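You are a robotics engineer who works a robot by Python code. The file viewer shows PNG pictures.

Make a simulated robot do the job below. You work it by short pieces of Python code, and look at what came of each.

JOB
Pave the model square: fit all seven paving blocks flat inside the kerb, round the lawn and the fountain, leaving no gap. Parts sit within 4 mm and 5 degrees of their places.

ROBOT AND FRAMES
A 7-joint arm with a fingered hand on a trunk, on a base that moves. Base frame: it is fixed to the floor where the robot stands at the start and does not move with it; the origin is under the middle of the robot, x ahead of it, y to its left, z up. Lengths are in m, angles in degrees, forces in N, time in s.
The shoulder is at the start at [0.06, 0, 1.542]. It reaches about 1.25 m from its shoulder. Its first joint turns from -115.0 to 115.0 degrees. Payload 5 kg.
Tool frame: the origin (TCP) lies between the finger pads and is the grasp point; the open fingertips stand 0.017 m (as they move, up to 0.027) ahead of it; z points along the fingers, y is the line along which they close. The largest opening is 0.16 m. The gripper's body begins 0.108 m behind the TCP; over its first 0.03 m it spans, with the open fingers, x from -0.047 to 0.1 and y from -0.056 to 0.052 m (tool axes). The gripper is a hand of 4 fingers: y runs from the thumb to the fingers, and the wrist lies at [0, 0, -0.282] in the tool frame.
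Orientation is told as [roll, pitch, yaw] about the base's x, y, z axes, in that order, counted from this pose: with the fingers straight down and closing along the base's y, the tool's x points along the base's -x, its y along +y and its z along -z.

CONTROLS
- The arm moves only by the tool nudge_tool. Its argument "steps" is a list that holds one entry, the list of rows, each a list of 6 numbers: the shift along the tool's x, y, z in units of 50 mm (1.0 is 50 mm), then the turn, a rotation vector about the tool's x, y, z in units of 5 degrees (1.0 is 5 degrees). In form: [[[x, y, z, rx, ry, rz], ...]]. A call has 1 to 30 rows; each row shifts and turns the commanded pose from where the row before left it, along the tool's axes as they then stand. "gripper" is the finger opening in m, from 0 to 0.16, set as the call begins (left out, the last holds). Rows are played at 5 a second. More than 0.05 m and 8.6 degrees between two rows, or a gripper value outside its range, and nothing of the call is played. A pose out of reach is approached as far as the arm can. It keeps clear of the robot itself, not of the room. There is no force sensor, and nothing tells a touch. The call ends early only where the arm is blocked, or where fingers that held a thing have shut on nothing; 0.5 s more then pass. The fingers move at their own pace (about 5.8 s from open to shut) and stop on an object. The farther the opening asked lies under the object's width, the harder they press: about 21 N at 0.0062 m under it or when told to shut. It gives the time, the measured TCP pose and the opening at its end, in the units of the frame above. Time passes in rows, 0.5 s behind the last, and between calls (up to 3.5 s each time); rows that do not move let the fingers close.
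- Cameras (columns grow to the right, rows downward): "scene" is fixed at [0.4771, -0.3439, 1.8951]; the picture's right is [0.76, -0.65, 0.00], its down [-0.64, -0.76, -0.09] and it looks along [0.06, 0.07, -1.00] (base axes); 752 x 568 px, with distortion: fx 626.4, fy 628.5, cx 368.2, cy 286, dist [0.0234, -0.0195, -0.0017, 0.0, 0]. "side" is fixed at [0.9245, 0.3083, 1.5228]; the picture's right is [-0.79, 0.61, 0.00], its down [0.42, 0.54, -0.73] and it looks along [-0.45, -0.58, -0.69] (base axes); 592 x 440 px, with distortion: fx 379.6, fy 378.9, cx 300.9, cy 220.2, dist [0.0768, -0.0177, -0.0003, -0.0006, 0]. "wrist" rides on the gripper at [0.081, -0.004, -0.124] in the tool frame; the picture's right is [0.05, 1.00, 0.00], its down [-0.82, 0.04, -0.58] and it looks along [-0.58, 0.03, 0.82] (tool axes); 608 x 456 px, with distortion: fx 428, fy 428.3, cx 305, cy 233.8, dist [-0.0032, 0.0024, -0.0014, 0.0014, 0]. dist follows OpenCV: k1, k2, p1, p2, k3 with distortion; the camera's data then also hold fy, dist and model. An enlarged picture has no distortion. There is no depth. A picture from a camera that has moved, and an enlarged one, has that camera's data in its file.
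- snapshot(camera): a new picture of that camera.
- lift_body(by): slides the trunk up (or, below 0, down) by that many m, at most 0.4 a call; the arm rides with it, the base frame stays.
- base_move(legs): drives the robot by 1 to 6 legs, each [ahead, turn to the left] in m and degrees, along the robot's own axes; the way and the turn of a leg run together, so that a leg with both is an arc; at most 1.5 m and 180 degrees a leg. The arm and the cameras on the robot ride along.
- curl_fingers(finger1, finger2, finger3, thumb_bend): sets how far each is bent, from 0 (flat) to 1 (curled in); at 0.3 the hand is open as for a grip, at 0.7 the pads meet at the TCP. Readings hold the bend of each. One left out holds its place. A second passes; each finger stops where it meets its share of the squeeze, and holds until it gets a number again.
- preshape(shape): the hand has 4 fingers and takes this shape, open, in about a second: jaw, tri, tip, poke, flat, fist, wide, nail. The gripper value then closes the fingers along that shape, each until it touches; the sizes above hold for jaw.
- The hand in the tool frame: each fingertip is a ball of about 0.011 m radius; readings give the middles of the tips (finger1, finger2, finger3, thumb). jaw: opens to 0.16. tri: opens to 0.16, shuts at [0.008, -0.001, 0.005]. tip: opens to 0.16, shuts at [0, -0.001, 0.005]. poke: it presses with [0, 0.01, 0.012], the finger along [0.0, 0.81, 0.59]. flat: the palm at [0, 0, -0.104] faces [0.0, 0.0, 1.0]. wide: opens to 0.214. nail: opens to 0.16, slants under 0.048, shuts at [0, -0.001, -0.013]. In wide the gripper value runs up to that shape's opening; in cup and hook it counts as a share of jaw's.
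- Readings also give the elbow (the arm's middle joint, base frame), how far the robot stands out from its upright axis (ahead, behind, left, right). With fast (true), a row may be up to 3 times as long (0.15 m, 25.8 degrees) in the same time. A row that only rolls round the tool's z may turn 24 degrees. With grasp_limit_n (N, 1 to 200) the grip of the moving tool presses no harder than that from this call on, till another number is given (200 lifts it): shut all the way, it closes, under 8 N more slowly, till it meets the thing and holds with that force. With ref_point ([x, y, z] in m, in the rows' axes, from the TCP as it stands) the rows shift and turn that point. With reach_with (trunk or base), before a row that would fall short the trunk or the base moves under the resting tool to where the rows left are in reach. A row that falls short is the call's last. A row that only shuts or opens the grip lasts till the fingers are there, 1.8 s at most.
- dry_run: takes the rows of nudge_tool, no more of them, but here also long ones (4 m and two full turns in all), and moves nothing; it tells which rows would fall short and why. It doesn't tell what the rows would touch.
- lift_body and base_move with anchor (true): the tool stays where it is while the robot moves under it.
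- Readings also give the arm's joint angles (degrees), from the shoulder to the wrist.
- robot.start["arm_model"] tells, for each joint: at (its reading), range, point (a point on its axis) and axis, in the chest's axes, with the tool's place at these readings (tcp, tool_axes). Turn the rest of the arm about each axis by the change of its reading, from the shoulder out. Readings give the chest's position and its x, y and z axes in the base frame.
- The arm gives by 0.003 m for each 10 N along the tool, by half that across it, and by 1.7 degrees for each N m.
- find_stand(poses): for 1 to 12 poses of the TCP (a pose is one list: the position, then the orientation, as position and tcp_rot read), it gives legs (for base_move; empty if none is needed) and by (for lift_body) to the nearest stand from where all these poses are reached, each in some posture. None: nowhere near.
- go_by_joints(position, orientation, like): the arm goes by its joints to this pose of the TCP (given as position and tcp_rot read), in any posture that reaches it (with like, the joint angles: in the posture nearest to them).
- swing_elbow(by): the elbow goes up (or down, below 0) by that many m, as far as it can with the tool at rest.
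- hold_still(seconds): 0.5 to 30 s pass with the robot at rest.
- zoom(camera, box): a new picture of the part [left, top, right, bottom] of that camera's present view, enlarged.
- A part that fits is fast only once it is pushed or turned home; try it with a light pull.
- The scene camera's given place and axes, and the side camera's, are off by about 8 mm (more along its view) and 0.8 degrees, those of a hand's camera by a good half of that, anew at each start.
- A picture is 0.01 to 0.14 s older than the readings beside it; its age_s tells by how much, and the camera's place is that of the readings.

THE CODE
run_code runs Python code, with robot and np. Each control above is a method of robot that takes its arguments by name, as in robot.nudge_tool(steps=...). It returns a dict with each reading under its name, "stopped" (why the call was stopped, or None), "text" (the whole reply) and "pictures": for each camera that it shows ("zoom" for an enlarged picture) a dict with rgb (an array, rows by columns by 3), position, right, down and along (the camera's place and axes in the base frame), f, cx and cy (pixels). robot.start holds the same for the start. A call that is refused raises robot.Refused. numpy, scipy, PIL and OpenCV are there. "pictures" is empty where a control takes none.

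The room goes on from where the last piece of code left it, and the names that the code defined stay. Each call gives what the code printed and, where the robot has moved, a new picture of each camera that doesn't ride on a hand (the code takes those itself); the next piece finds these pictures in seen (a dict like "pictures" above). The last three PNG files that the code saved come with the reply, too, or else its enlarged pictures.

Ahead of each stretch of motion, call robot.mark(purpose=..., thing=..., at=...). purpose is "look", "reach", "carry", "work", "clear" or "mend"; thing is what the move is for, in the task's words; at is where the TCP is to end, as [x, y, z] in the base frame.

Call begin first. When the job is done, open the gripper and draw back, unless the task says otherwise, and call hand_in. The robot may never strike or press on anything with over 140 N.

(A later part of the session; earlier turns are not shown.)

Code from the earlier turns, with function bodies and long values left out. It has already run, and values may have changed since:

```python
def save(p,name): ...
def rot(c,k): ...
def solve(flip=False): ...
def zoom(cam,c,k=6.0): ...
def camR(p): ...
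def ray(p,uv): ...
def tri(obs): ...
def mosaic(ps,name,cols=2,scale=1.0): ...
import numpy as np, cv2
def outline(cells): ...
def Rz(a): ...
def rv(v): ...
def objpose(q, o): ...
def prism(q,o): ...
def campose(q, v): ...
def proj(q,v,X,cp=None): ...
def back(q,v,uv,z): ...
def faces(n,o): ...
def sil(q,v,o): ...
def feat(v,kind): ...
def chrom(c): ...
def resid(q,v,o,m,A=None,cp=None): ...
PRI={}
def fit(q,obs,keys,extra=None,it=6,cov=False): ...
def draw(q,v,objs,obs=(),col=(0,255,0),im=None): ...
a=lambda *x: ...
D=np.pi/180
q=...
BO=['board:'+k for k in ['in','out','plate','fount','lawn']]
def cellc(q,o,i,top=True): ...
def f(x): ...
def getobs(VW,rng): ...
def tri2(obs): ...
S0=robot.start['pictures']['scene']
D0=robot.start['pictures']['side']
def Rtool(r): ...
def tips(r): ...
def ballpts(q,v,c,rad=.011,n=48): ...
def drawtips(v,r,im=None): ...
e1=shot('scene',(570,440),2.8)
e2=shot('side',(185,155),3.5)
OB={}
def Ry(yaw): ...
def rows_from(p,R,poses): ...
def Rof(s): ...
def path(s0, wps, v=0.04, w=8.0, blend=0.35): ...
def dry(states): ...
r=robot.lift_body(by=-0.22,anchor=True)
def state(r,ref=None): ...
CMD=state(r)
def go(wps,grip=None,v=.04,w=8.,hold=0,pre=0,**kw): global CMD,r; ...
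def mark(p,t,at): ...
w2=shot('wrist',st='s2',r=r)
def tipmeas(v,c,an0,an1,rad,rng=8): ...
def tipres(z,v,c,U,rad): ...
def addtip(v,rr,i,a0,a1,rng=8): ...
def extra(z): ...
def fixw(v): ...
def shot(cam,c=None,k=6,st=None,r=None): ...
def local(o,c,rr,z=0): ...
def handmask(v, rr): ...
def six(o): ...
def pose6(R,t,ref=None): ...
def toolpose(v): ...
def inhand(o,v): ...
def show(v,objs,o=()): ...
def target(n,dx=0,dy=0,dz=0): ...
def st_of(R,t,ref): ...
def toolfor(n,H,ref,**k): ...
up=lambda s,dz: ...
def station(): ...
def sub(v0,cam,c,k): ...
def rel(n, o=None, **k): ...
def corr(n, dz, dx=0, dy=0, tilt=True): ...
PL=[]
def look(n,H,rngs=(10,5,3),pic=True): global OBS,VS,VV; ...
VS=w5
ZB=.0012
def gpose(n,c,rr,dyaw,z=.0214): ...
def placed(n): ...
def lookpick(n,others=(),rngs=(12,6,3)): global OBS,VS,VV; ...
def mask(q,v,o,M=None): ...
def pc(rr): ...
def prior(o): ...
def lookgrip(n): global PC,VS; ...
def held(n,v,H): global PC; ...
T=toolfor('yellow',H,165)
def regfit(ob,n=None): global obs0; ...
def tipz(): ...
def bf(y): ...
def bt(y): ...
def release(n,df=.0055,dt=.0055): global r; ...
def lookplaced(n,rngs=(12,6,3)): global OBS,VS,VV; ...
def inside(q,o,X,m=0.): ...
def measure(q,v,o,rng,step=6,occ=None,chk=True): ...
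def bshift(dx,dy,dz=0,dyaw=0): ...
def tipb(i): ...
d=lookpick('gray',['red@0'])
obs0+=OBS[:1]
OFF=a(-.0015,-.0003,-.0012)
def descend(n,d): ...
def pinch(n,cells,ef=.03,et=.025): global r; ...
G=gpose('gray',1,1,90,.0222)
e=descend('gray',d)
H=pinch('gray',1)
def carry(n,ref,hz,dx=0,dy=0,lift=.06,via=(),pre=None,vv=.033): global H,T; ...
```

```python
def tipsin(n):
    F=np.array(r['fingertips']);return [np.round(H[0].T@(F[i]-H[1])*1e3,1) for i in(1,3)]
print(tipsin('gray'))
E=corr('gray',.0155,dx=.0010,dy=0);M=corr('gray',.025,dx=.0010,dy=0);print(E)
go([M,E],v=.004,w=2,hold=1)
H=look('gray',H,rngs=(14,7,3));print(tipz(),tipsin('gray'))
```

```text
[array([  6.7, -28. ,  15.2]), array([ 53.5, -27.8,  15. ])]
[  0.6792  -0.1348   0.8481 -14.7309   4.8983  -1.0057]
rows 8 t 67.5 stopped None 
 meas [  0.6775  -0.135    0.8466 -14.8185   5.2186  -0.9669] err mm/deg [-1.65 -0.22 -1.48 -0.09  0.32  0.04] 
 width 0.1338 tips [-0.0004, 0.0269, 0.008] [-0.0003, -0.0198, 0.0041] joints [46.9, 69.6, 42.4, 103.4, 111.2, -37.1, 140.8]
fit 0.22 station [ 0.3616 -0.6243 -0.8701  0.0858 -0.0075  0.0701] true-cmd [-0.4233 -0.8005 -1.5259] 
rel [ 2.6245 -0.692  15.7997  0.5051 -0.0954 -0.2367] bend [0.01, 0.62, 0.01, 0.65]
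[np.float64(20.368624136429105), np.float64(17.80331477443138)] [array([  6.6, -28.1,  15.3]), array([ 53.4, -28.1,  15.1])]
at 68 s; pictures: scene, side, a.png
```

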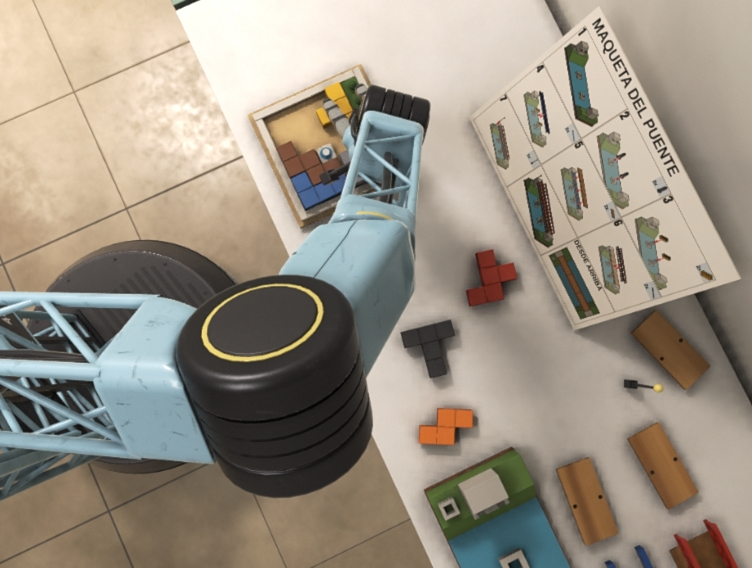

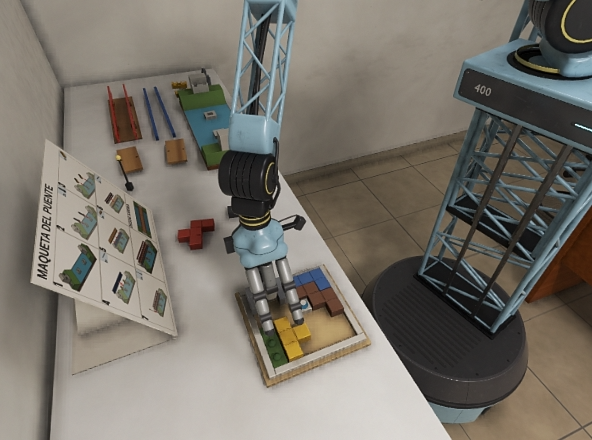

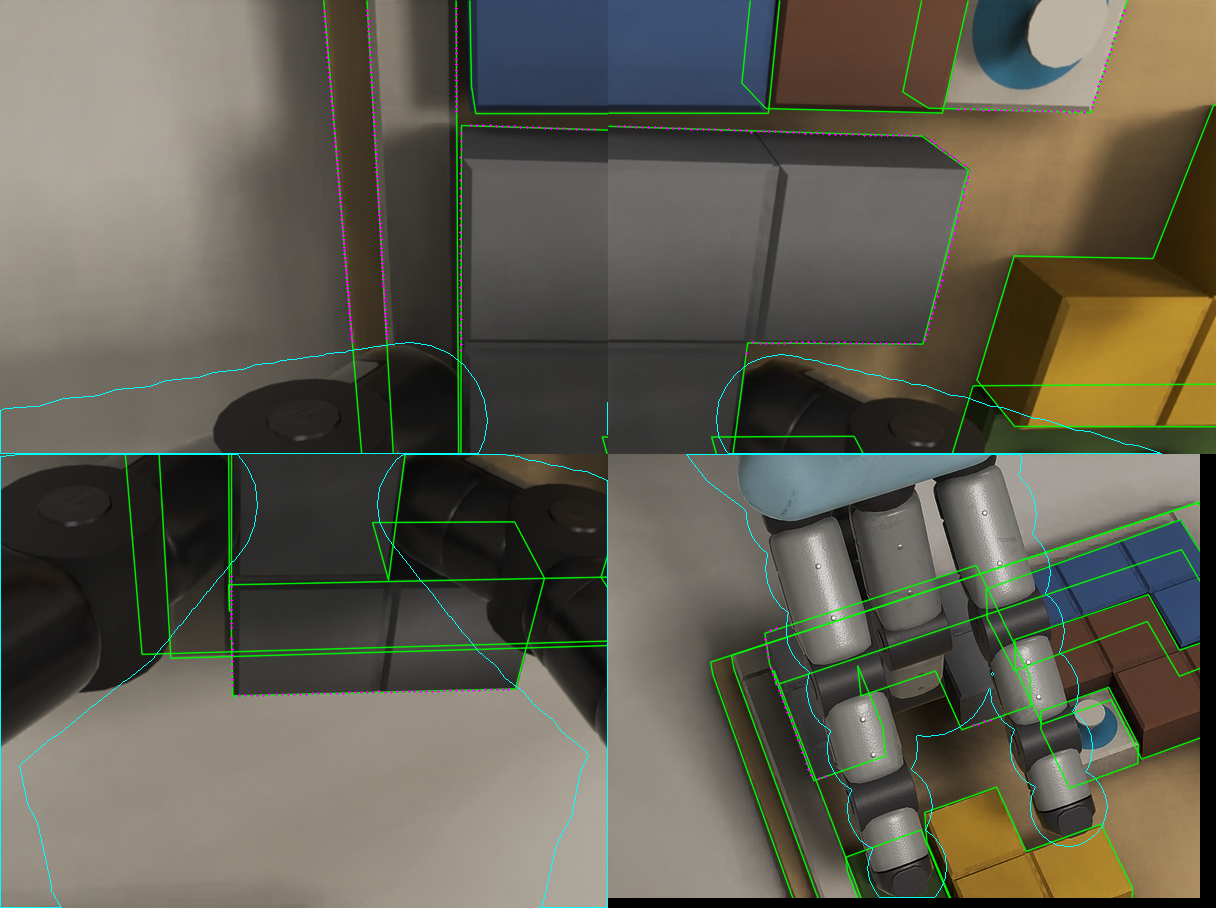

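```python
E=corr('gray',.0108,dx=.0004,dy=-.0001,tilt=False);M=corr('gray',.014,dx=.0004,dy=-.0001,tilt=False)
go([M,E],v=.002,hold=1)
H=look('gray',H,rngs=(10,5,3));print(tipz(),tipsin('gray'))
```

```text
rows 6 t 68.8 stopped None 
 meas [  0.6759  -0.1343   0.8418 -14.4136   5.104   -1.002 ] err mm/deg [-1.32 -0.65 -1.28  0.08  0.2  -0.02] 
 width 0.1338 tips [-0.0004, 0.0269, 0.008] [-0.0003, -0.0198, 0.0041] joints [46.7, 69.8, 42.0, 103.6, 110.7, -36.7, 140.8]
fit 0.23 station [-0.4833 -0.5226 -1.2798  0.1336 -0.0024 -0.0637] true-cmd [-1.2248 -1.094  -1.4627] 
rel [-0.6228 -0.6532 11.1349  0.2128  0.2902  0.1672] bend [0.01, 0.62, 0.01, 0.65]
[np.float64(15.368243327515255), np.float64(12.910594174941629)] [array([  6.6, -27.9,  15. ]), array([ 53.5, -27.9,  14.7])]
at 69 s; pictures: scene, side, a.png
```

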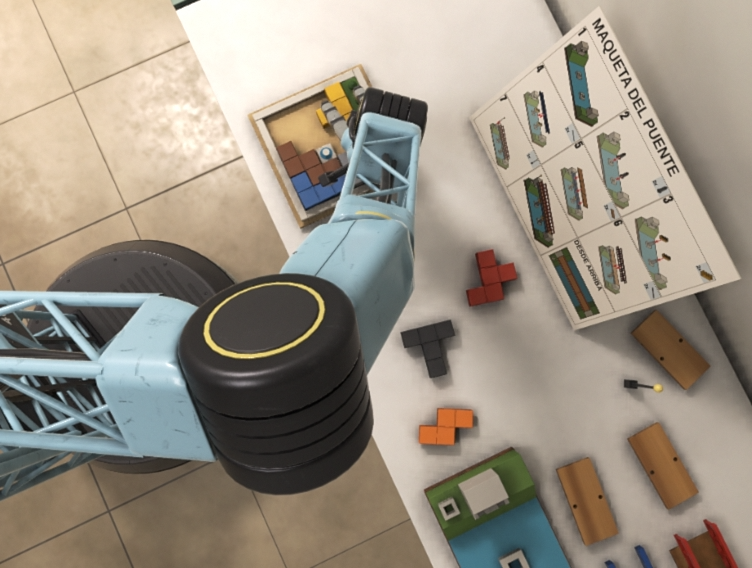

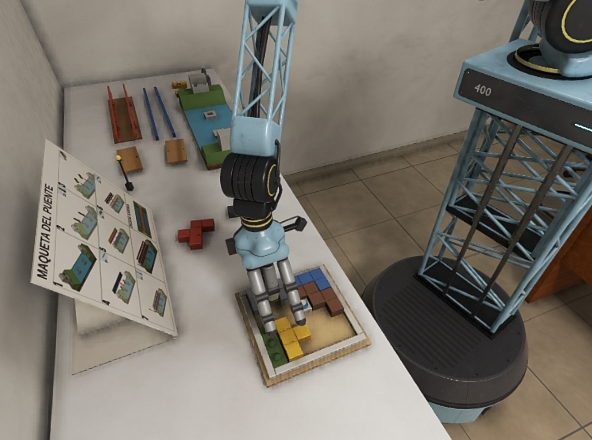

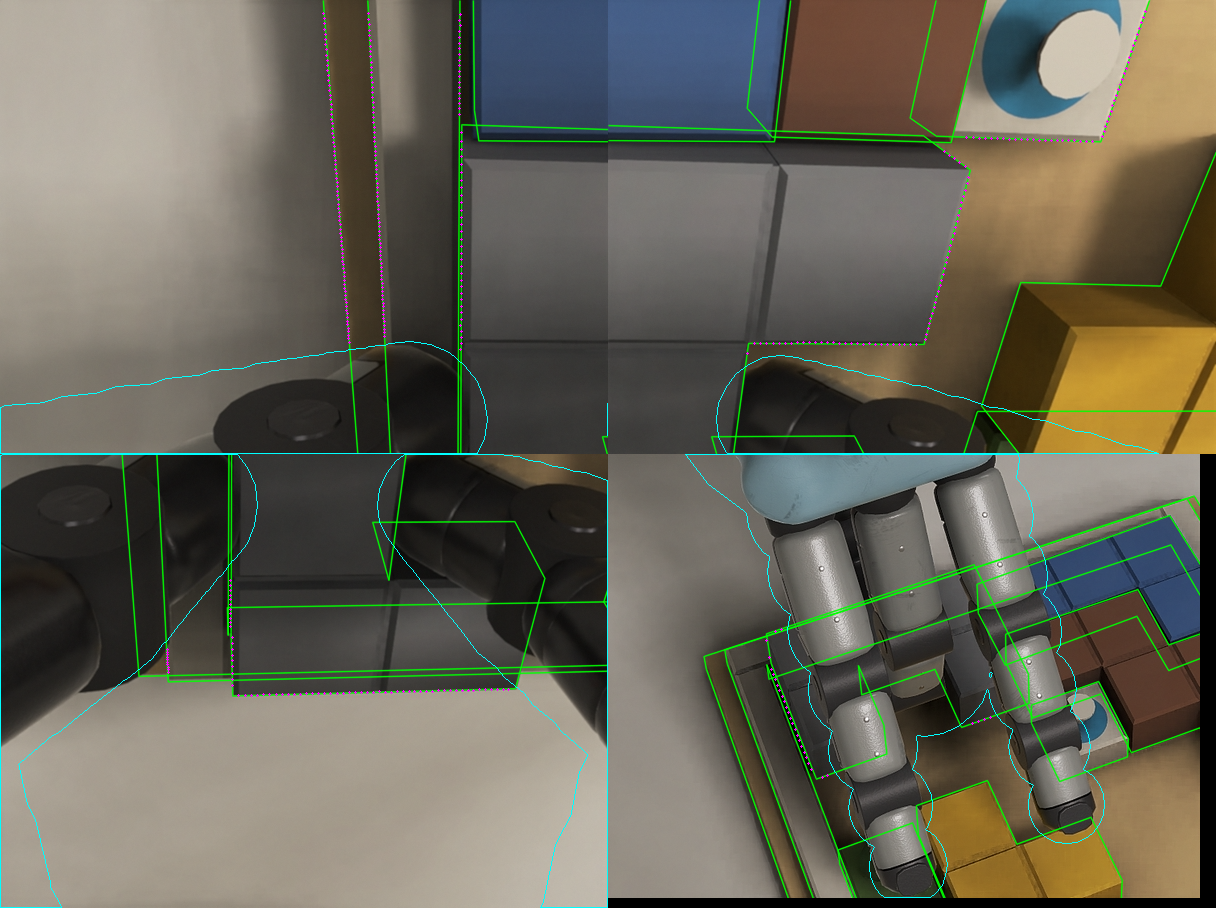

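```python
w=release('gray',.006,.006);print(w)
lookplaced('gray')
```

```text
69.7 None [0.01, 0.58, 0.01, 0.63] [[0.0303, 0.1241, -0.0137], [0.0002, 0.035, 0.008], [-0.0298, 0.1246, -0.0135], [0.0, -0.0267, 0.0036]]
0.0383
fit 0.2 true-cmd [-0.9157 -0.8747 -0.9416]
brown@p [-0.77 -0.24  1.43 -0.54  0.79  0.2 ]
yellow@p [-0.53  0.31  1.24  0.18 -0.46  0.16]
blue@p [ 0.02 -0.26  1.81 -0.48 -0.58  1.12]
gray@p [ 0.16 -0.61  0.29 -0.73 -0.61  0.14]
at 70 s; pictures: scene, side, a.png
```

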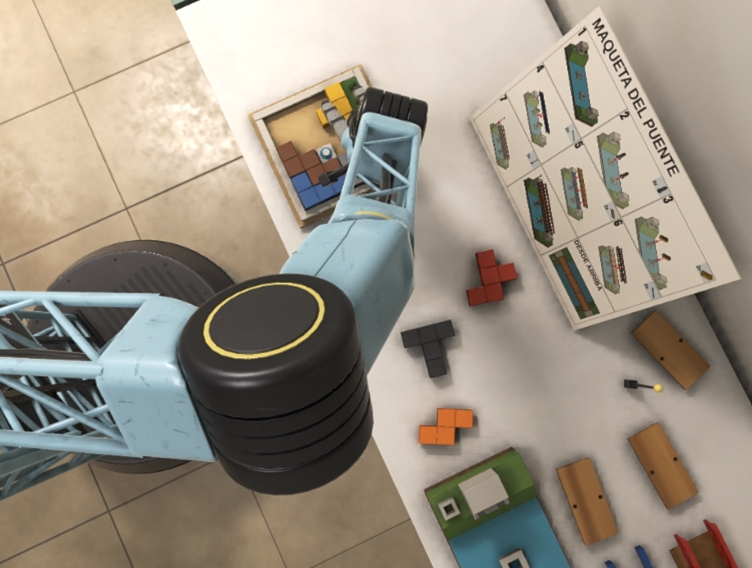

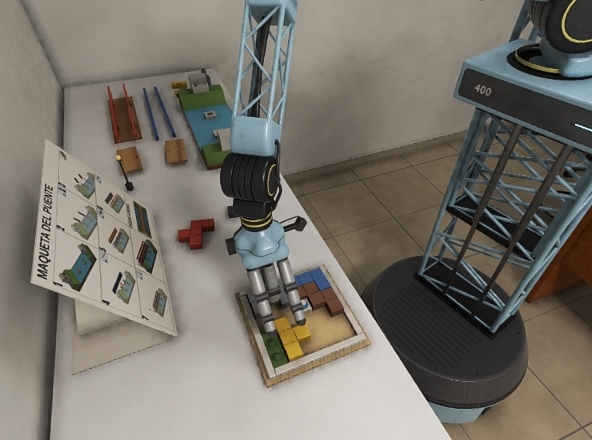

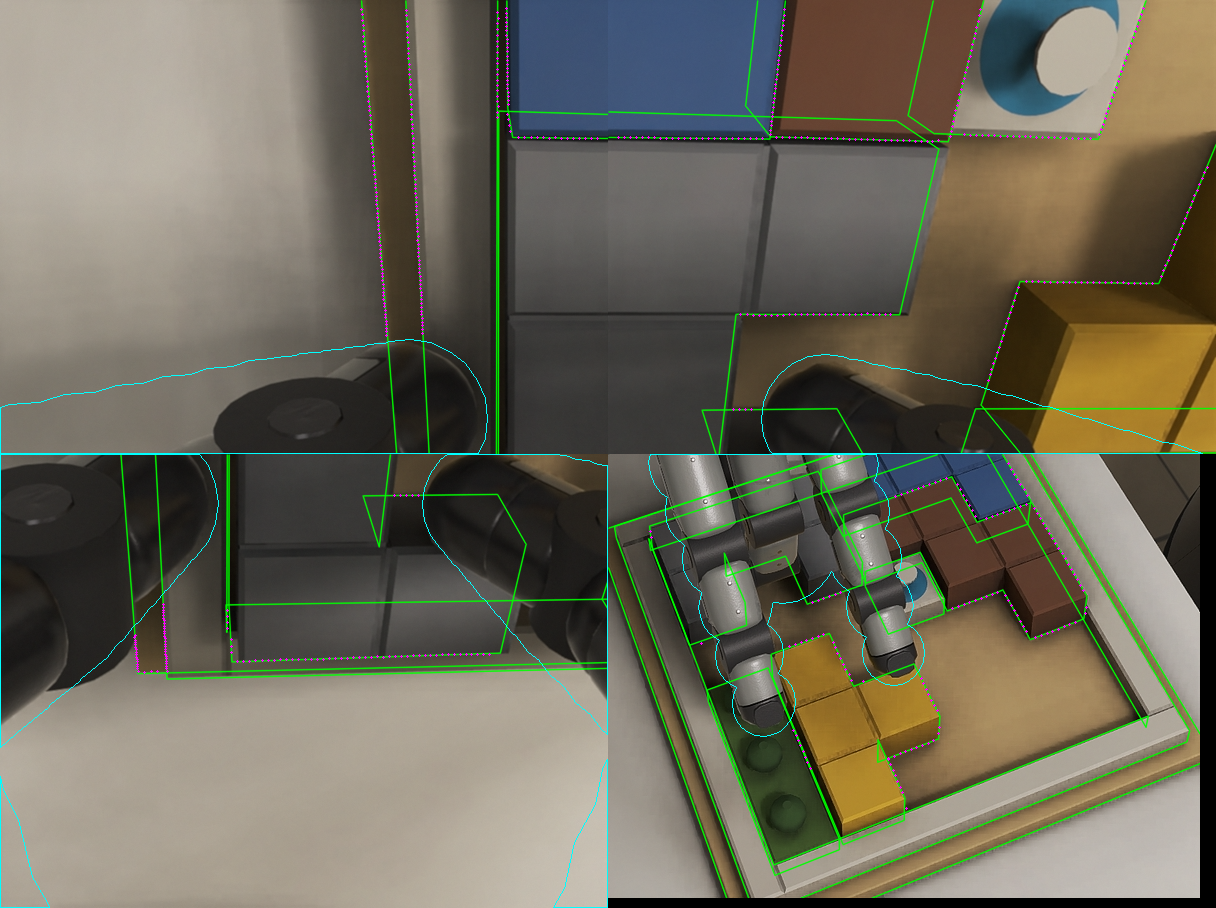

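```python
q['gray@p']=pose6(*target('gray',0,.0008,ZB))
lookplaced(None,rngs=(5,3,3))
sc=sub(VS,'scene',(332,150),4)
mosaic([show(sc,BO+PL)],'b.png',1)
```

```text
fit 0.22 true-cmd [-0.7807 -0.9633 -1.6952]
brown@p [-0.81  0.    1.77 -0.7   0.64  0.09]
yellow@p [-0.49 -0.07  0.81 -0.03 -0.61  0.06]
blue@p [ 0.01 -0.33  1.68 -0.18 -0.42  1.14]
gray@p [-0.49  0.68  0.68  0.23  0.13  0.67]
at 70 s; pictures: a.png, b.png
```

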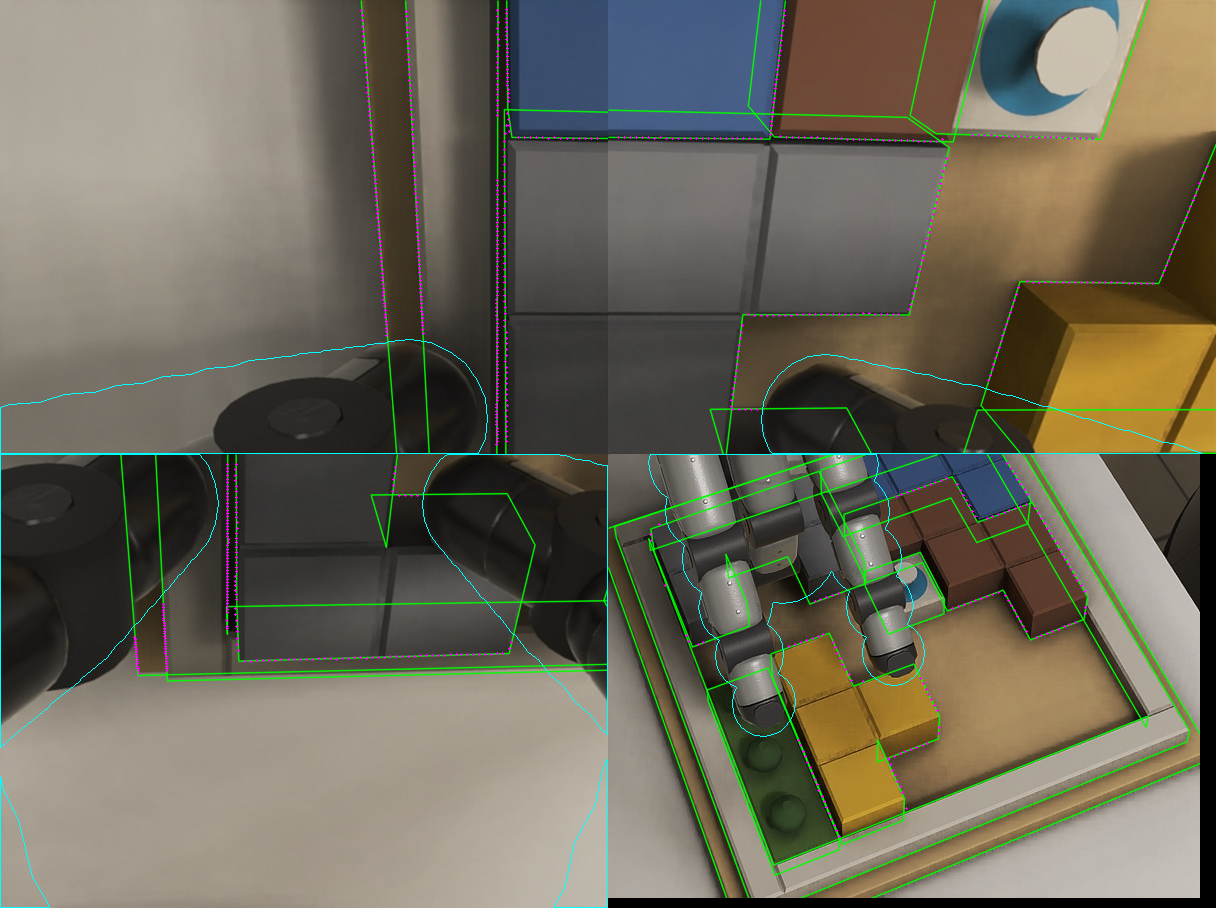

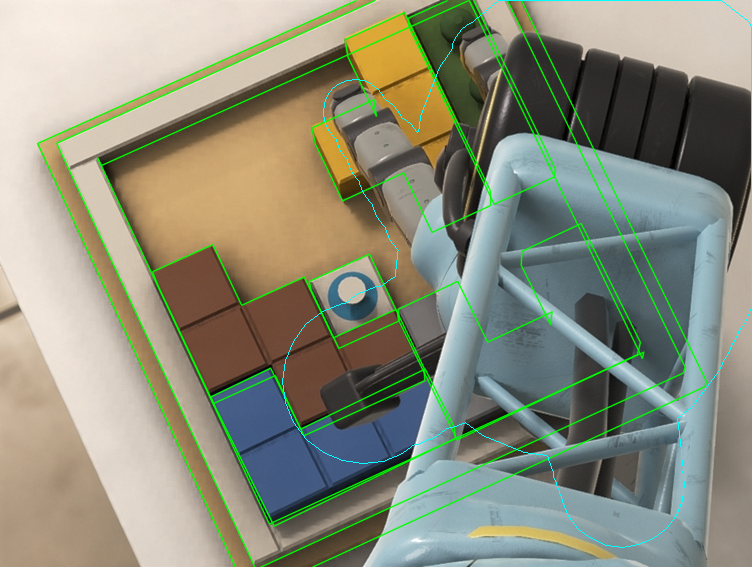

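```python
t=tipb(1);print(t*1e3)
E=bshift(0,-.0528-t[1],.0005)
mark('work','grey paving block',E)
go([E],v=.0025)
mark('clear','grey paving block',up(CMD,.045))
E=bshift(0,.005,.045);E[4:]=0
go([E],v=.02)
q['gray@p']=pose6(*target('gray',-.0003,-.0006,ZB))
lookplaced(None,rngs=(8,4,3))
def backtool(v,uv,x):
    R,t=campose(q,v);d=R@v['R0'].T@ray(v,uv)[1];Rt,tt=toolpose(v);o=Rt.T@(t-tt);d=Rt.T@d;return o+d*(x-o[0])/d[0]
for uv in[(90,215),(58,222),(122,205),(-15,295),(25,275)]: print(uv,backtool(w2,uv,.0145))
for nm,u,w_ in [('sock1',(47,444),(497,171)),('sock2',(5,460),(528,165)),('abutfoot',(158,364),(420,205)),('abutfoot2',(63,408),(486,191))]:
    OB[nm],e=tri2([(e1,u),(e2,w_)]);print(nm,OB[nm],round(e,1))
OB['bankL']=back(q,e2,(542,183),.859);OB['baseL']=back(q,e2,(549,222),.817)
for nm,u,w_ in [('bankc',(236,321),(361,221)),('abut',(172,381),(415,155)),('abut2',(77,425),(481,140))]: OB[nm],e=tri2([(e1,u),(e2,w_)])
Go=gpose('orange',1,.5,0,.0225);print(Go)
for k,x in OB.items(): print(k,np.round(Rof(Go).T@(x-Go[:3])*1e3))
print(dry([up(Go,.12),Go,up(Go,.12),np.r_[.55,-.3,.92,-75],np.r_[.605,.012,.9,-104.7],np.r_[.605,.012,.84,-104.7]]))
```

```text
[ 46.0391 -43.8677  26.6801]
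rows 6 t 71.1 stopped None 
 meas [  0.6756  -0.1424   0.8429 -14.2185   5.2284  -0.9122] err mm/deg [ 0.65 -0.11 -0.68  0.28  0.33  0.07] 
 width 0.1405 tips [0.0002, 0.035, 0.008] [0.0, -0.0267, 0.0036] joints [47.5, 69.8, 42.1, 103.6, 110.9, -36.7, 139.8]
rows 4 t 72.4 stopped None 
 meas [  0.6762  -0.1371   0.8866 -14.3     -0.0247  -0.0969] err mm/deg [-0.02  0.36 -1.98  0.19 -0.02 -0.1 ] 
 width 0.1405 tips [0.0002, 0.035, 0.008] [0.0, -0.0267, 0.0036] joints [44.9, 64.7, 42.6, 105.7, 110.6, -40.8, 144.4]
fit 0.24 true-cmd [ 0.0383  0.4638 -1.4256]
brown@p [-0.69 -0.23  1.48 -0.68  1.14  0.31]
yellow@p [-0.46  0.18  1.46 -0.45 -0.54  0.18]
blue@p [ 0.7  -0.6   3.22 -0.74 -3.32  1.17]
gray@p [-0.05  0.58  1.48 -0.34 -0.09  0.68]
(90, 215) [ 0.0145 -0.0577 -0.0244]
(58, 222) [ 0.0145 -0.0645 -0.0284]
(122, 205) [ 0.0145 -0.051  -0.0185]
(-15, 295) [ 0.0145 -0.0667 -0.0567]
(25, 275) [ 0.0145 -0.0619 -0.0499]
sock1 [ 0.425  -0.6299  0.8716] 1.9
sock2 [ 0.4004 -0.6203  0.8735] 0.4
abutfoot [ 0.5019 -0.6396  0.8609] 0.6
abutfoot2 [ 0.444  -0.6229  0.8616] 0.3
[  0.4891  -0.5494   0.8232 -42.7748   0.       0.    ]
lamp [-317.   87.  -91.]
bankc [-116.  -31.  -35.]
bankc2 [-143.  -80.  -37.]
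basec [-116.  -28.    5.]
abut [-68. -57. -89.]
abut2 [-16. -82. -91.]
plank [-194.  -62.    6.]
plank2 [-247.  -40.    6.]
sock1 [  -8. -103.  -48.]
sock2 [  17. -112.  -50.]
abutfoot [-71. -57. -38.]
abutfoot2 [-17. -85. -38.]
bankL [  30. -107.  -36.]
baseL [  33. -107.    6.]
would fall short: row 5, 6 (row 5: joint 5, 7 at its end (1 is at the shoulder); short by 0.188 m and 18.0 degrees; another posture of the arm reaches the last pose; with reach_with the robot looks for a place from which the rows are in reach)
fingertips at the last pose, as now bent (base frame): [[0.731, 0.01, 0.853], [0.637, 0.003, 0.832], [0.716, -0.048, 0.853], [0.577, 0.019, 0.835]]
at 72 s; pictures: scene, side, a.png
```

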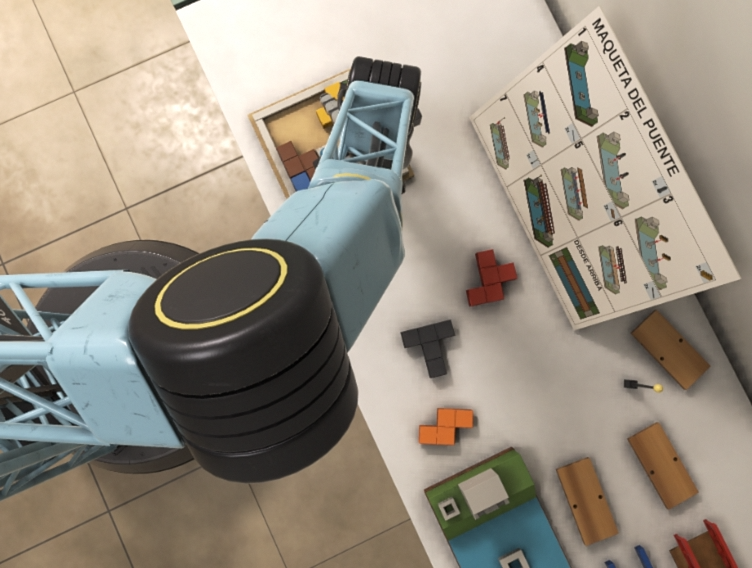

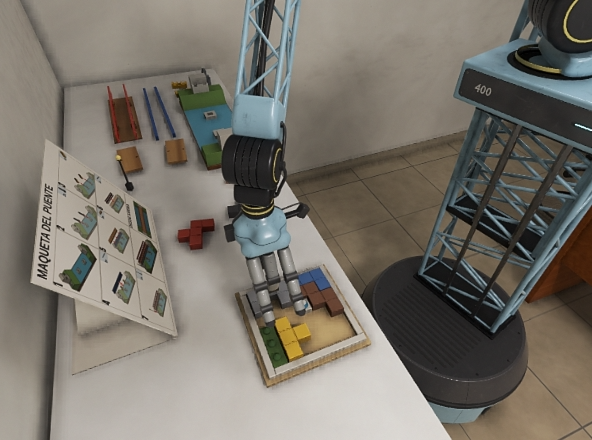

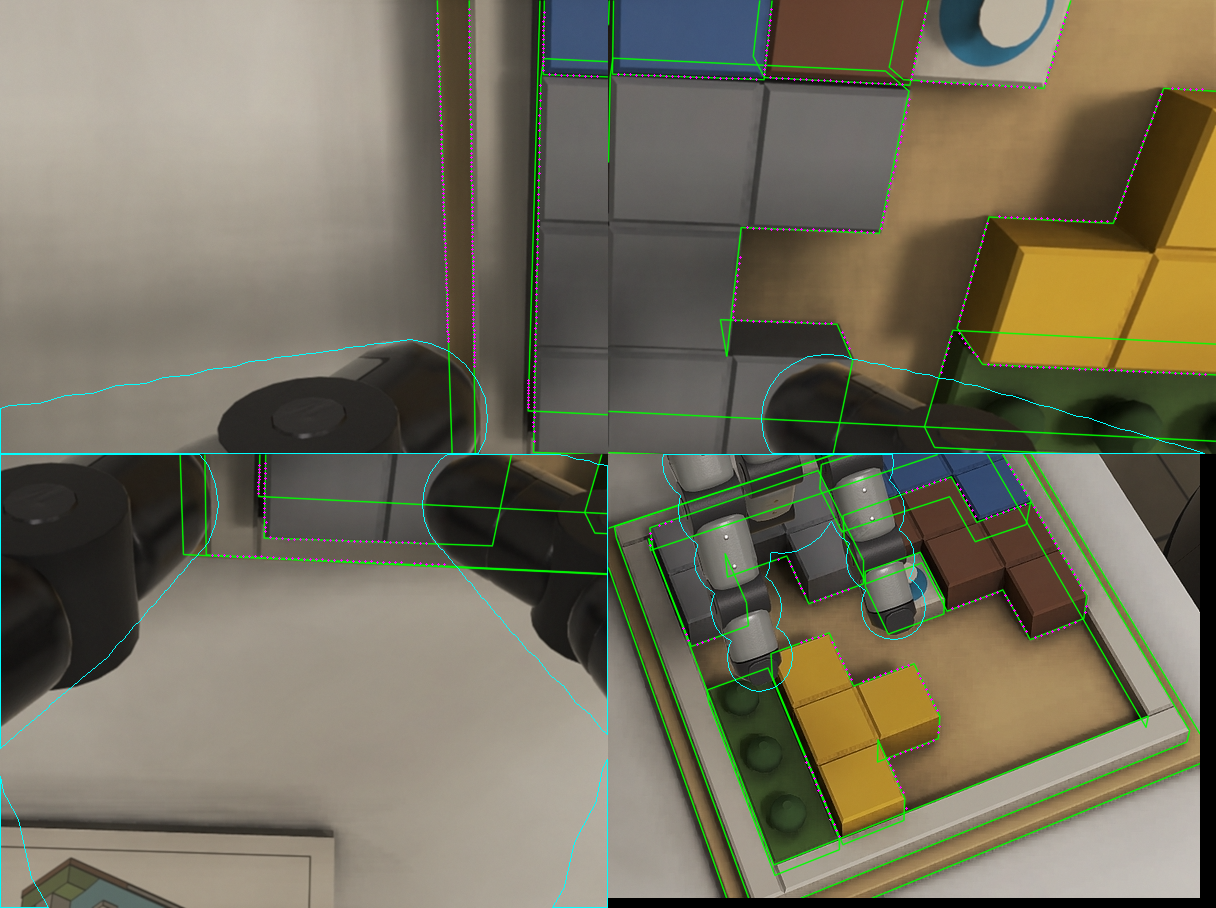

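```python
q['blue@p']=pose6(Rz(1.2*D)@target('blue')[0],target('blue',-.0004,-.0005,ZB)[1])
G=gpose('orange',1.5,.085,90,.0226);print(G)
for k in['abut','abut2','bankc','sock1']: print(k,np.round(Rof(G).T@(OB[k]-G[:3])*1e3))
mark('reach','orange paving block',G)
go([up(G,.09),up(G,.045)],grip=.071,v=a(.036,.014),w=7)
print(r['shape'],r['bend'],r['fingertips'])
d=lookpick('orange',['black@0'])
def lookfixed(cams=('scene','side'),rngs=(5,3,2),flat=True):
    vs=[]
    for c in cams:
        for xy in[(-.04,-.04),(.04,-.04),(.04,.04),(-.04,.04)]:
            Rb,tb=objpose(q,'board');v=sub(VS,c,proj(q,S0 if c=='scene' else D0,tb+Rb@a(*xy,.03))[0],6);v['occ']=list(PL);vs.append(v)
    for o in PL: PRI[o]=(np.r_[q[o][:3],q['z0'][0]+q['tp'][0]+ZB,0,0],a(.002,.002,2*D,.0002,.1*D,.1*D) if flat else a(.004,.004,4*D,.004,4*D,4*D))
    for rng in rngs:
        ob=getobs([(v,o) for v in vs for o in PL],rng);e,sd=fit(q,ob,list(PL),it=3)
    for o in PL: print(o,np.round(rel(o[:-2],o),2))
    z=dict(q);ob2=getobs([(v,o) for v in vs for o in BO],4);fit(z,ob2,['board'],it=3);print('board moved',(z['board']-q['board'])*[1e3,1e3,1/D])
    v=sub(VS,'scene',(330,146),4);mosaic([v,show(v,PL)],'b.png')
lookfixed()
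```

```text
[ 0.5085 -0.5505  0.8233 47.2252  0.      0.    ]
abut [ 69. -53. -88.]
abut2 [ 94.  -1. -91.]
bankc [  44. -101.  -35.]
sock1 [115.   7. -48.]
rows 18 t 76.1 stopped None 
 meas [ 0.5081 -0.5518  0.8699 47.3998 -0.0618 -0.2149] err mm/deg [-0.4  -1.31  1.55  0.17 -0.06 -0.21] 
 width 0.0699 tips [0.0, 0.0464, 0.006] [0.0002, -0.0488, 0.0042] joints [83.2, 73.7, 48.7, 91.9, 109.8, -49.9, 37.8]
tip [0.01, 0.52, 0.01, 0.52] [[0.0303, 0.1241, -0.0137], [0.0, 0.0464, 0.006], [-0.0298, 0.1246, -0.0135], [0.0002, -0.0488, 0.0042]]
fit 0.22 true-cmd [-0.9786 -1.0207  1.0881] [-0.0213  0.0217  0.0356]
brown@p [-0.96 -0.06  1.21 -0.09 -0.03  0.07]
yellow@p [-0.55  0.35  1.36  0.02  0.01  0.16]
blue@p [ 0.08  0.26  1.73 -0.05  0.05  0.95]
gray@p [-0.33  0.92  1.22  0.03  0.02  0.63]
board moved [-0.0227  0.0174  0.0209]
at 76 s; pictures: scene, side, a.png, b.png
```

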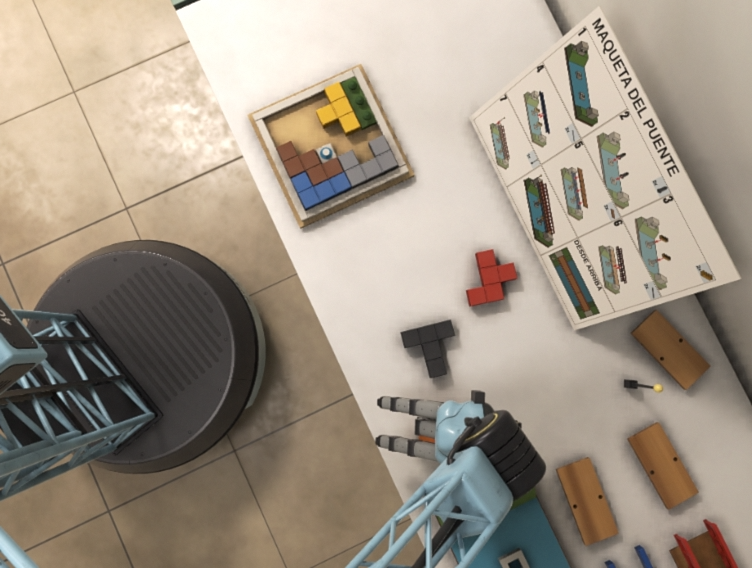

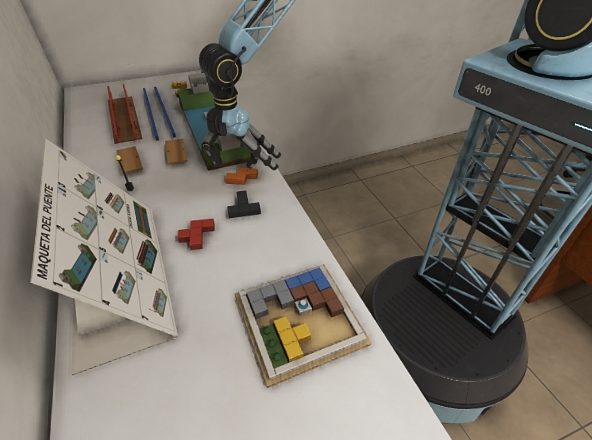

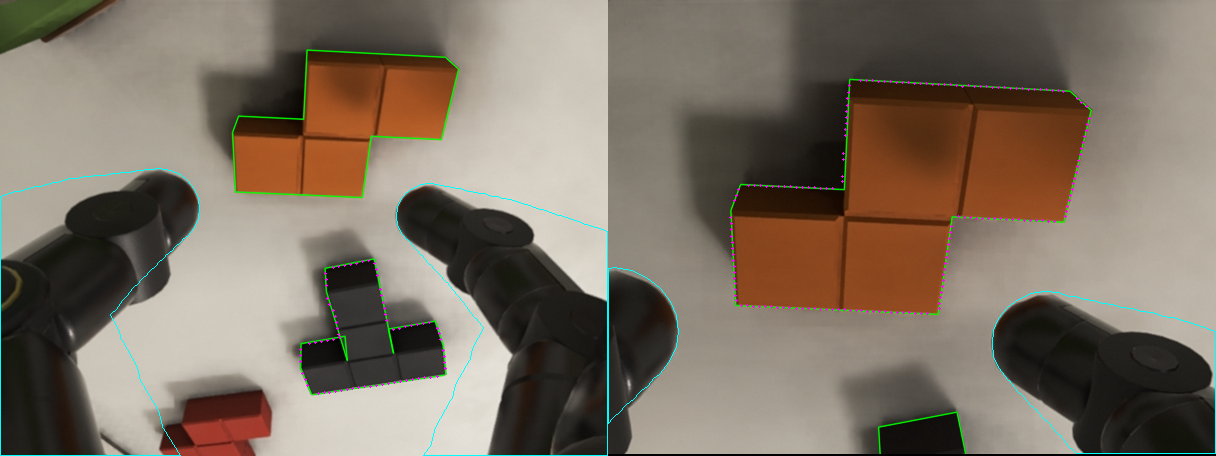

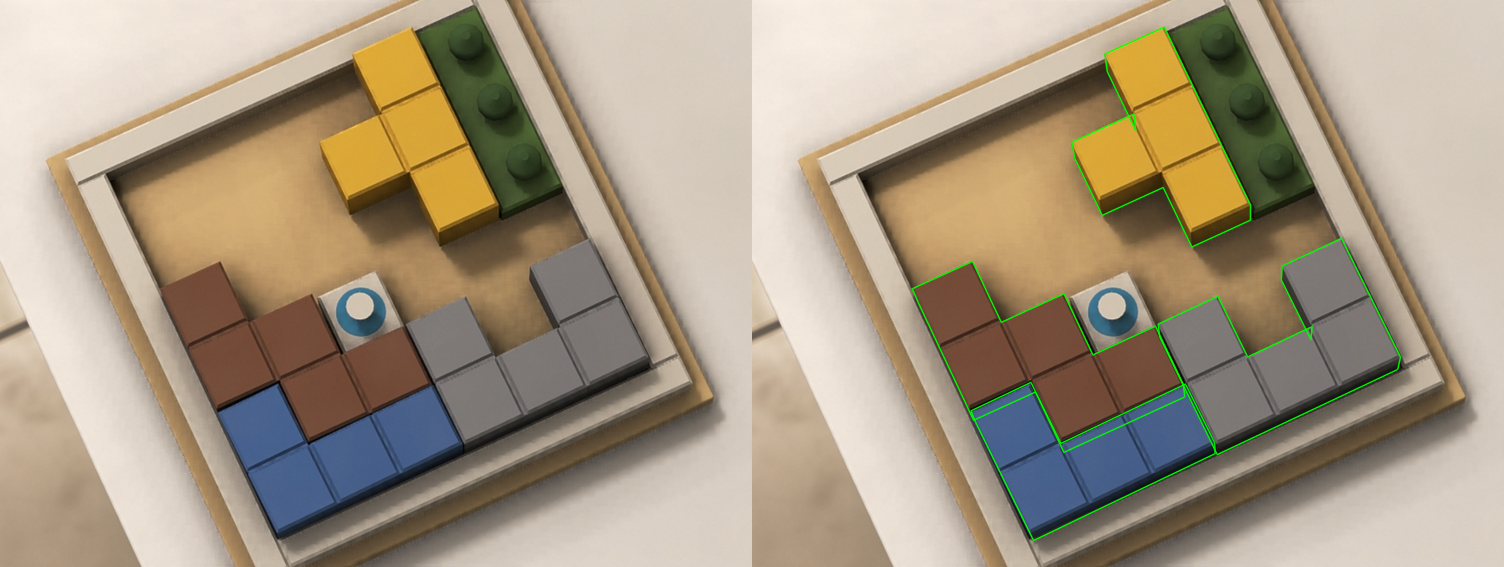

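```python
obs0+=OBS
G=gpose('orange',1.5,.085,90,.0222)
e=descend('orange',d)
assert -1.2<e[2]<1.2
H=pinch('orange',2,ef=.035,et=.02);print(tipsin('orange'))
```

```text
rows 5 t 77.7 stopped None 
 meas [ 0.5088 -0.55    0.8224 47.3998 -0.0618 -0.2149] err mm/deg [-0.99 -0.1  -0.83  0.17 -0.06 -0.21] 
 width 0.0699 tips [0.0, 0.0464, 0.006] [0.0002, -0.0488, 0.0042] joints [82.1, 77.5, 46.9, 89.5, 107.2, -48.1, 38.5]
fit 0.27 true-cmd [-1.6267 -1.2774 -1.2929] [ 0.0116  0.012  -0.0389]
to grasp [-0.3353 -0.6891 -1.0082] in tool [ 0.7336 -0.2219  1.0082]
(0.5875583644927472, 0.5751336546701777) 78.8 None [0.01, 0.56, 0.01, 0.57] [[0.0303, 0.1241, -0.0137], [0.0, 0.0383, 0.0072], [-0.0298, 0.1246, -0.0135], [0.0004, -0.0399, 0.0039]]
squeeze mm 3.848753567897212
fit 0.21 moved [ 1.341   0.4785  0.2071  0.8438 -1.45    0.9825] top centre in tool [10.9238 14.6574  0.1138]
[array([ 6.3, -3.8, 14.1]), array([84.5, -4.4, 17.2])]
at 79 s; pictures: scene, side, a.png
```

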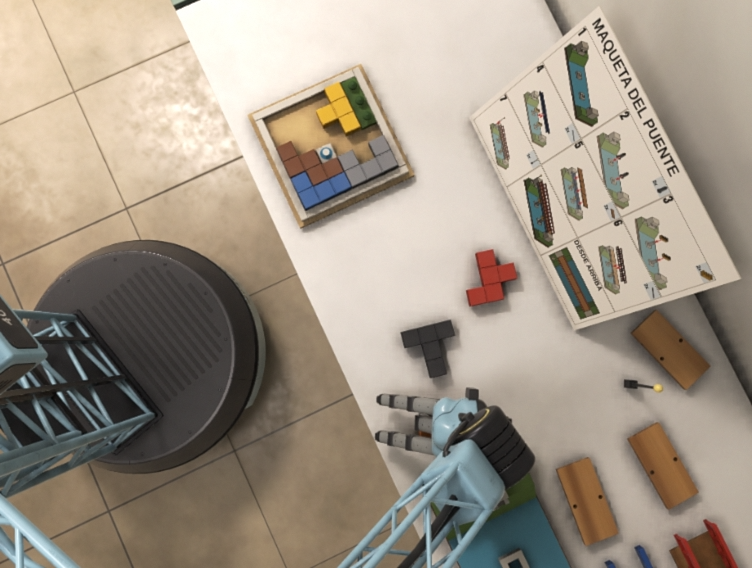

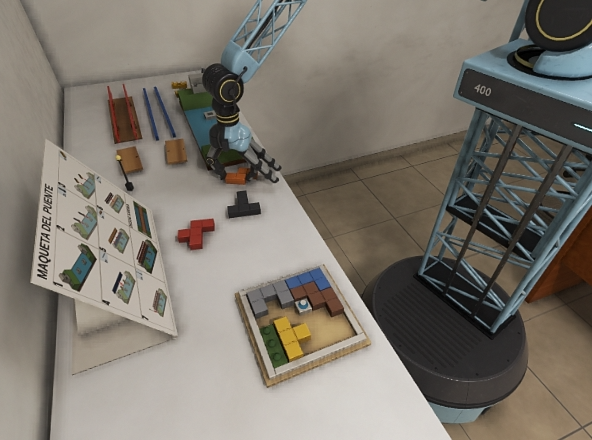

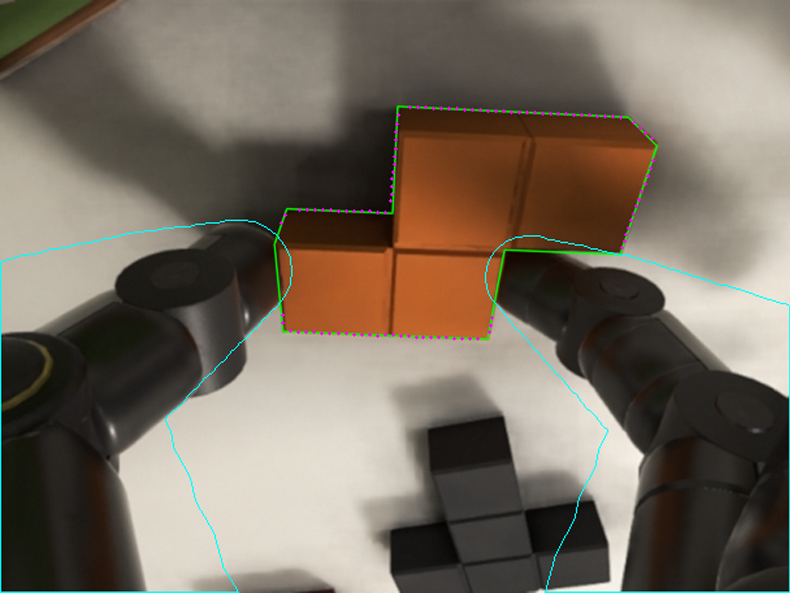

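```python
carry('orange',-15,.029,dx=0,dy=0,lift=.075,vv=.038);print(tipz(),tipsin('orange'))
```

```text
rows 23 t 83.5 stopped None 
 meas [  0.6106  -0.0025   0.8602 -14.6001   0.122    0.0716] err mm/deg [-2.76  1.   -0.8   0.18  0.12  0.07] 
 width 0.152 tips [-0.0002, 0.0385, 0.007] [0.0004, -0.0399, 0.0039] joints [36.4, 65.9, 43.0, 116.4, 96.5, -38.8, 170.8]
fit 0.33 station [-0.6482 -0.5858 -0.571   0.1005  0.0096 -0.0692] true-cmd [-2.1014 -0.4153 -0.9243] 
rel [-0.7263  0.655  28.5858  0.3408 -2.1912  1.0267] bend [0.01, 0.56, 0.01, 0.57]
[np.float64(32.333285918658206), np.float64(33.33940420545363)] [array([ 6.7, -3.1, 14. ]), array([85. , -4.9, 17.5])]
at 84 s; pictures: scene, side, a.png
```

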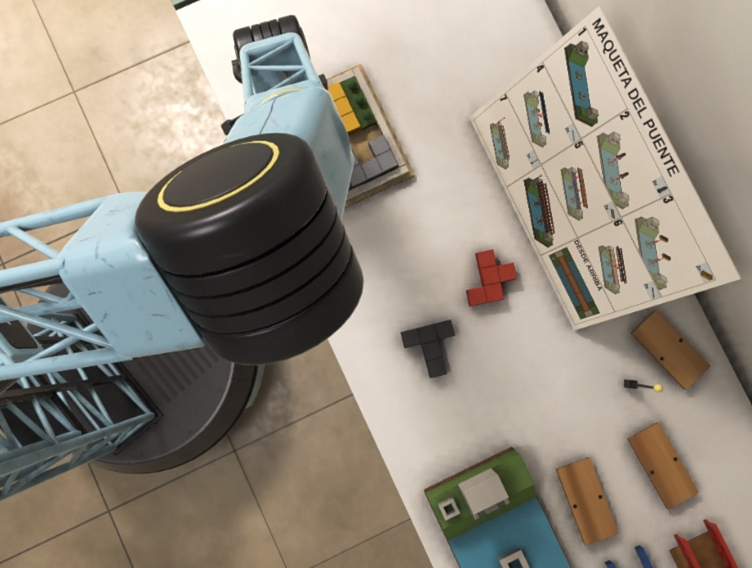

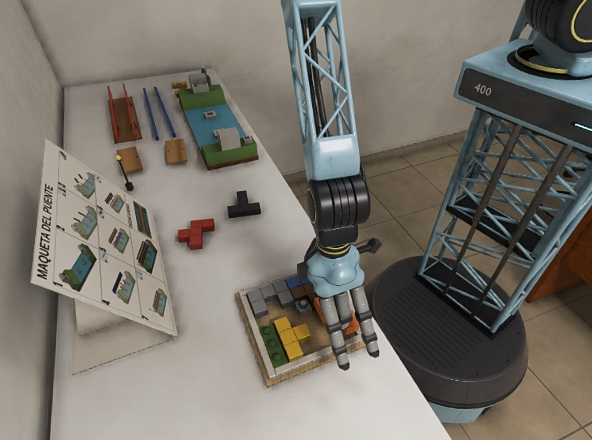

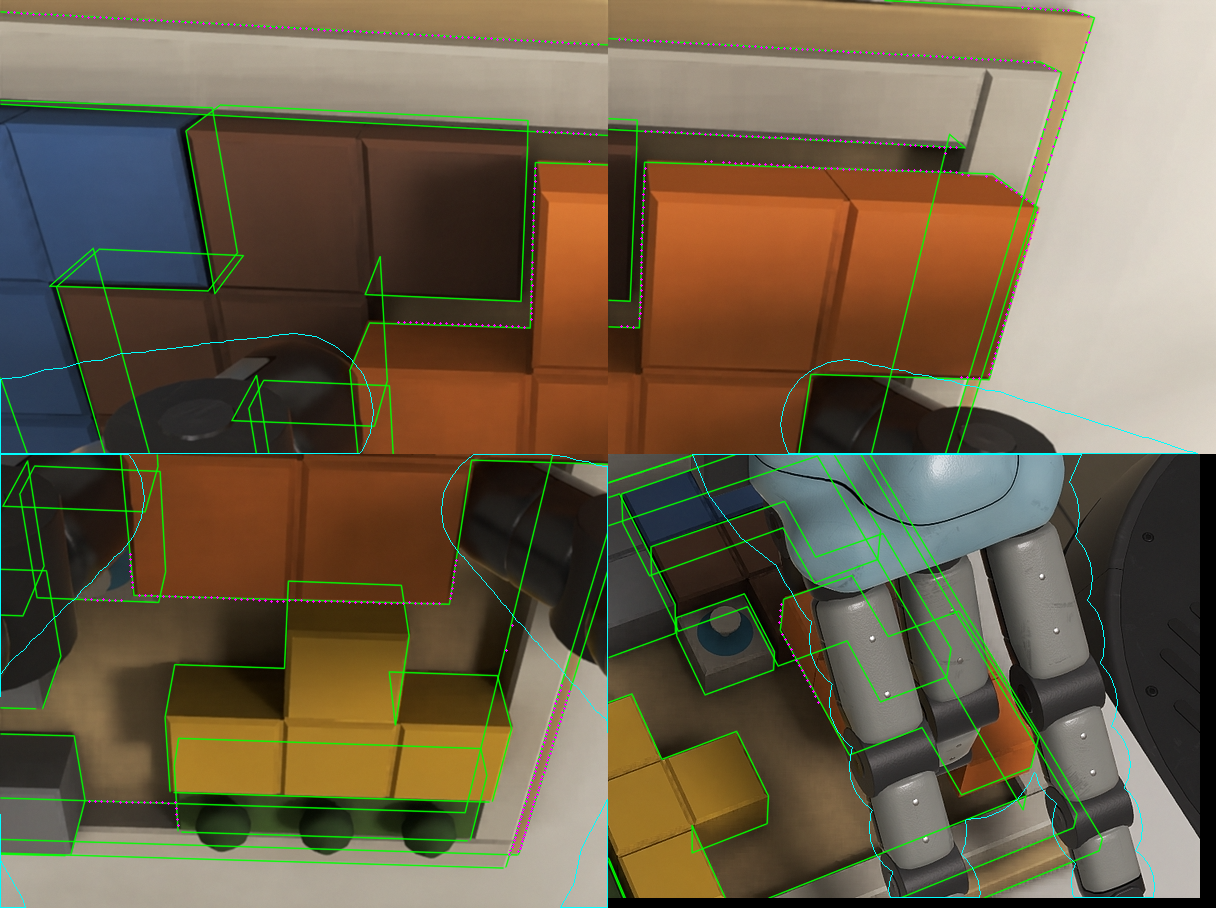

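```python
E=corr('orange',.0188,dx=-.0007,dy=0);M=corr('orange',.025,dx=-.0007,dy=0);print(E,dry([M,E]))
go([M,E],v=.003,w=1.3,hold=1)
H=look('orange',H,rngs=(12,6,3));print(tipz(),tipsin('orange'))
```

```text
[  0.6137  -0.0044   0.8509 -15.811    0.2474   2.2037] every row is in reach
fingertips at the last pose, as now bent (base frame): [[0.617, 0.123, 0.865], [0.622, 0.033, 0.843], [0.675, 0.107, 0.863], [0.601, -0.042, 0.847]]
rows 7 t 85.4 stopped None 
 meas [  0.6117  -0.0044   0.8502 -15.493    0.1489   2.0337] err mm/deg [-2.03 -0.05 -0.68  0.32 -0.1  -0.17] 
 width 0.1537 tips [0.0001, 0.038, 0.0067] [-0.0006, -0.0405, 0.0044] joints [36.3, 67.5, 43.1, 114.3, 99.4, -40.1, 168.4]
fit 0.27 station [ 0.3828 -0.7004 -0.0608  0.0412  0.0115  0.0856] true-cmd [-0.8258 -0.5083 -0.1118] 
rel [ 2.5487 -0.8475 17.6303 -0.5125 -7.4666 -0.5133] bend [0.01, 0.56, 0.01, 0.57]
[np.float64(23.12203052883839), np.float64(23.74298508822932)] [array([ 6.1, -3.6, 15.1]), array([84.6, -3. , 17. ])]
at 85 s; pictures: scene, side, a.png
```

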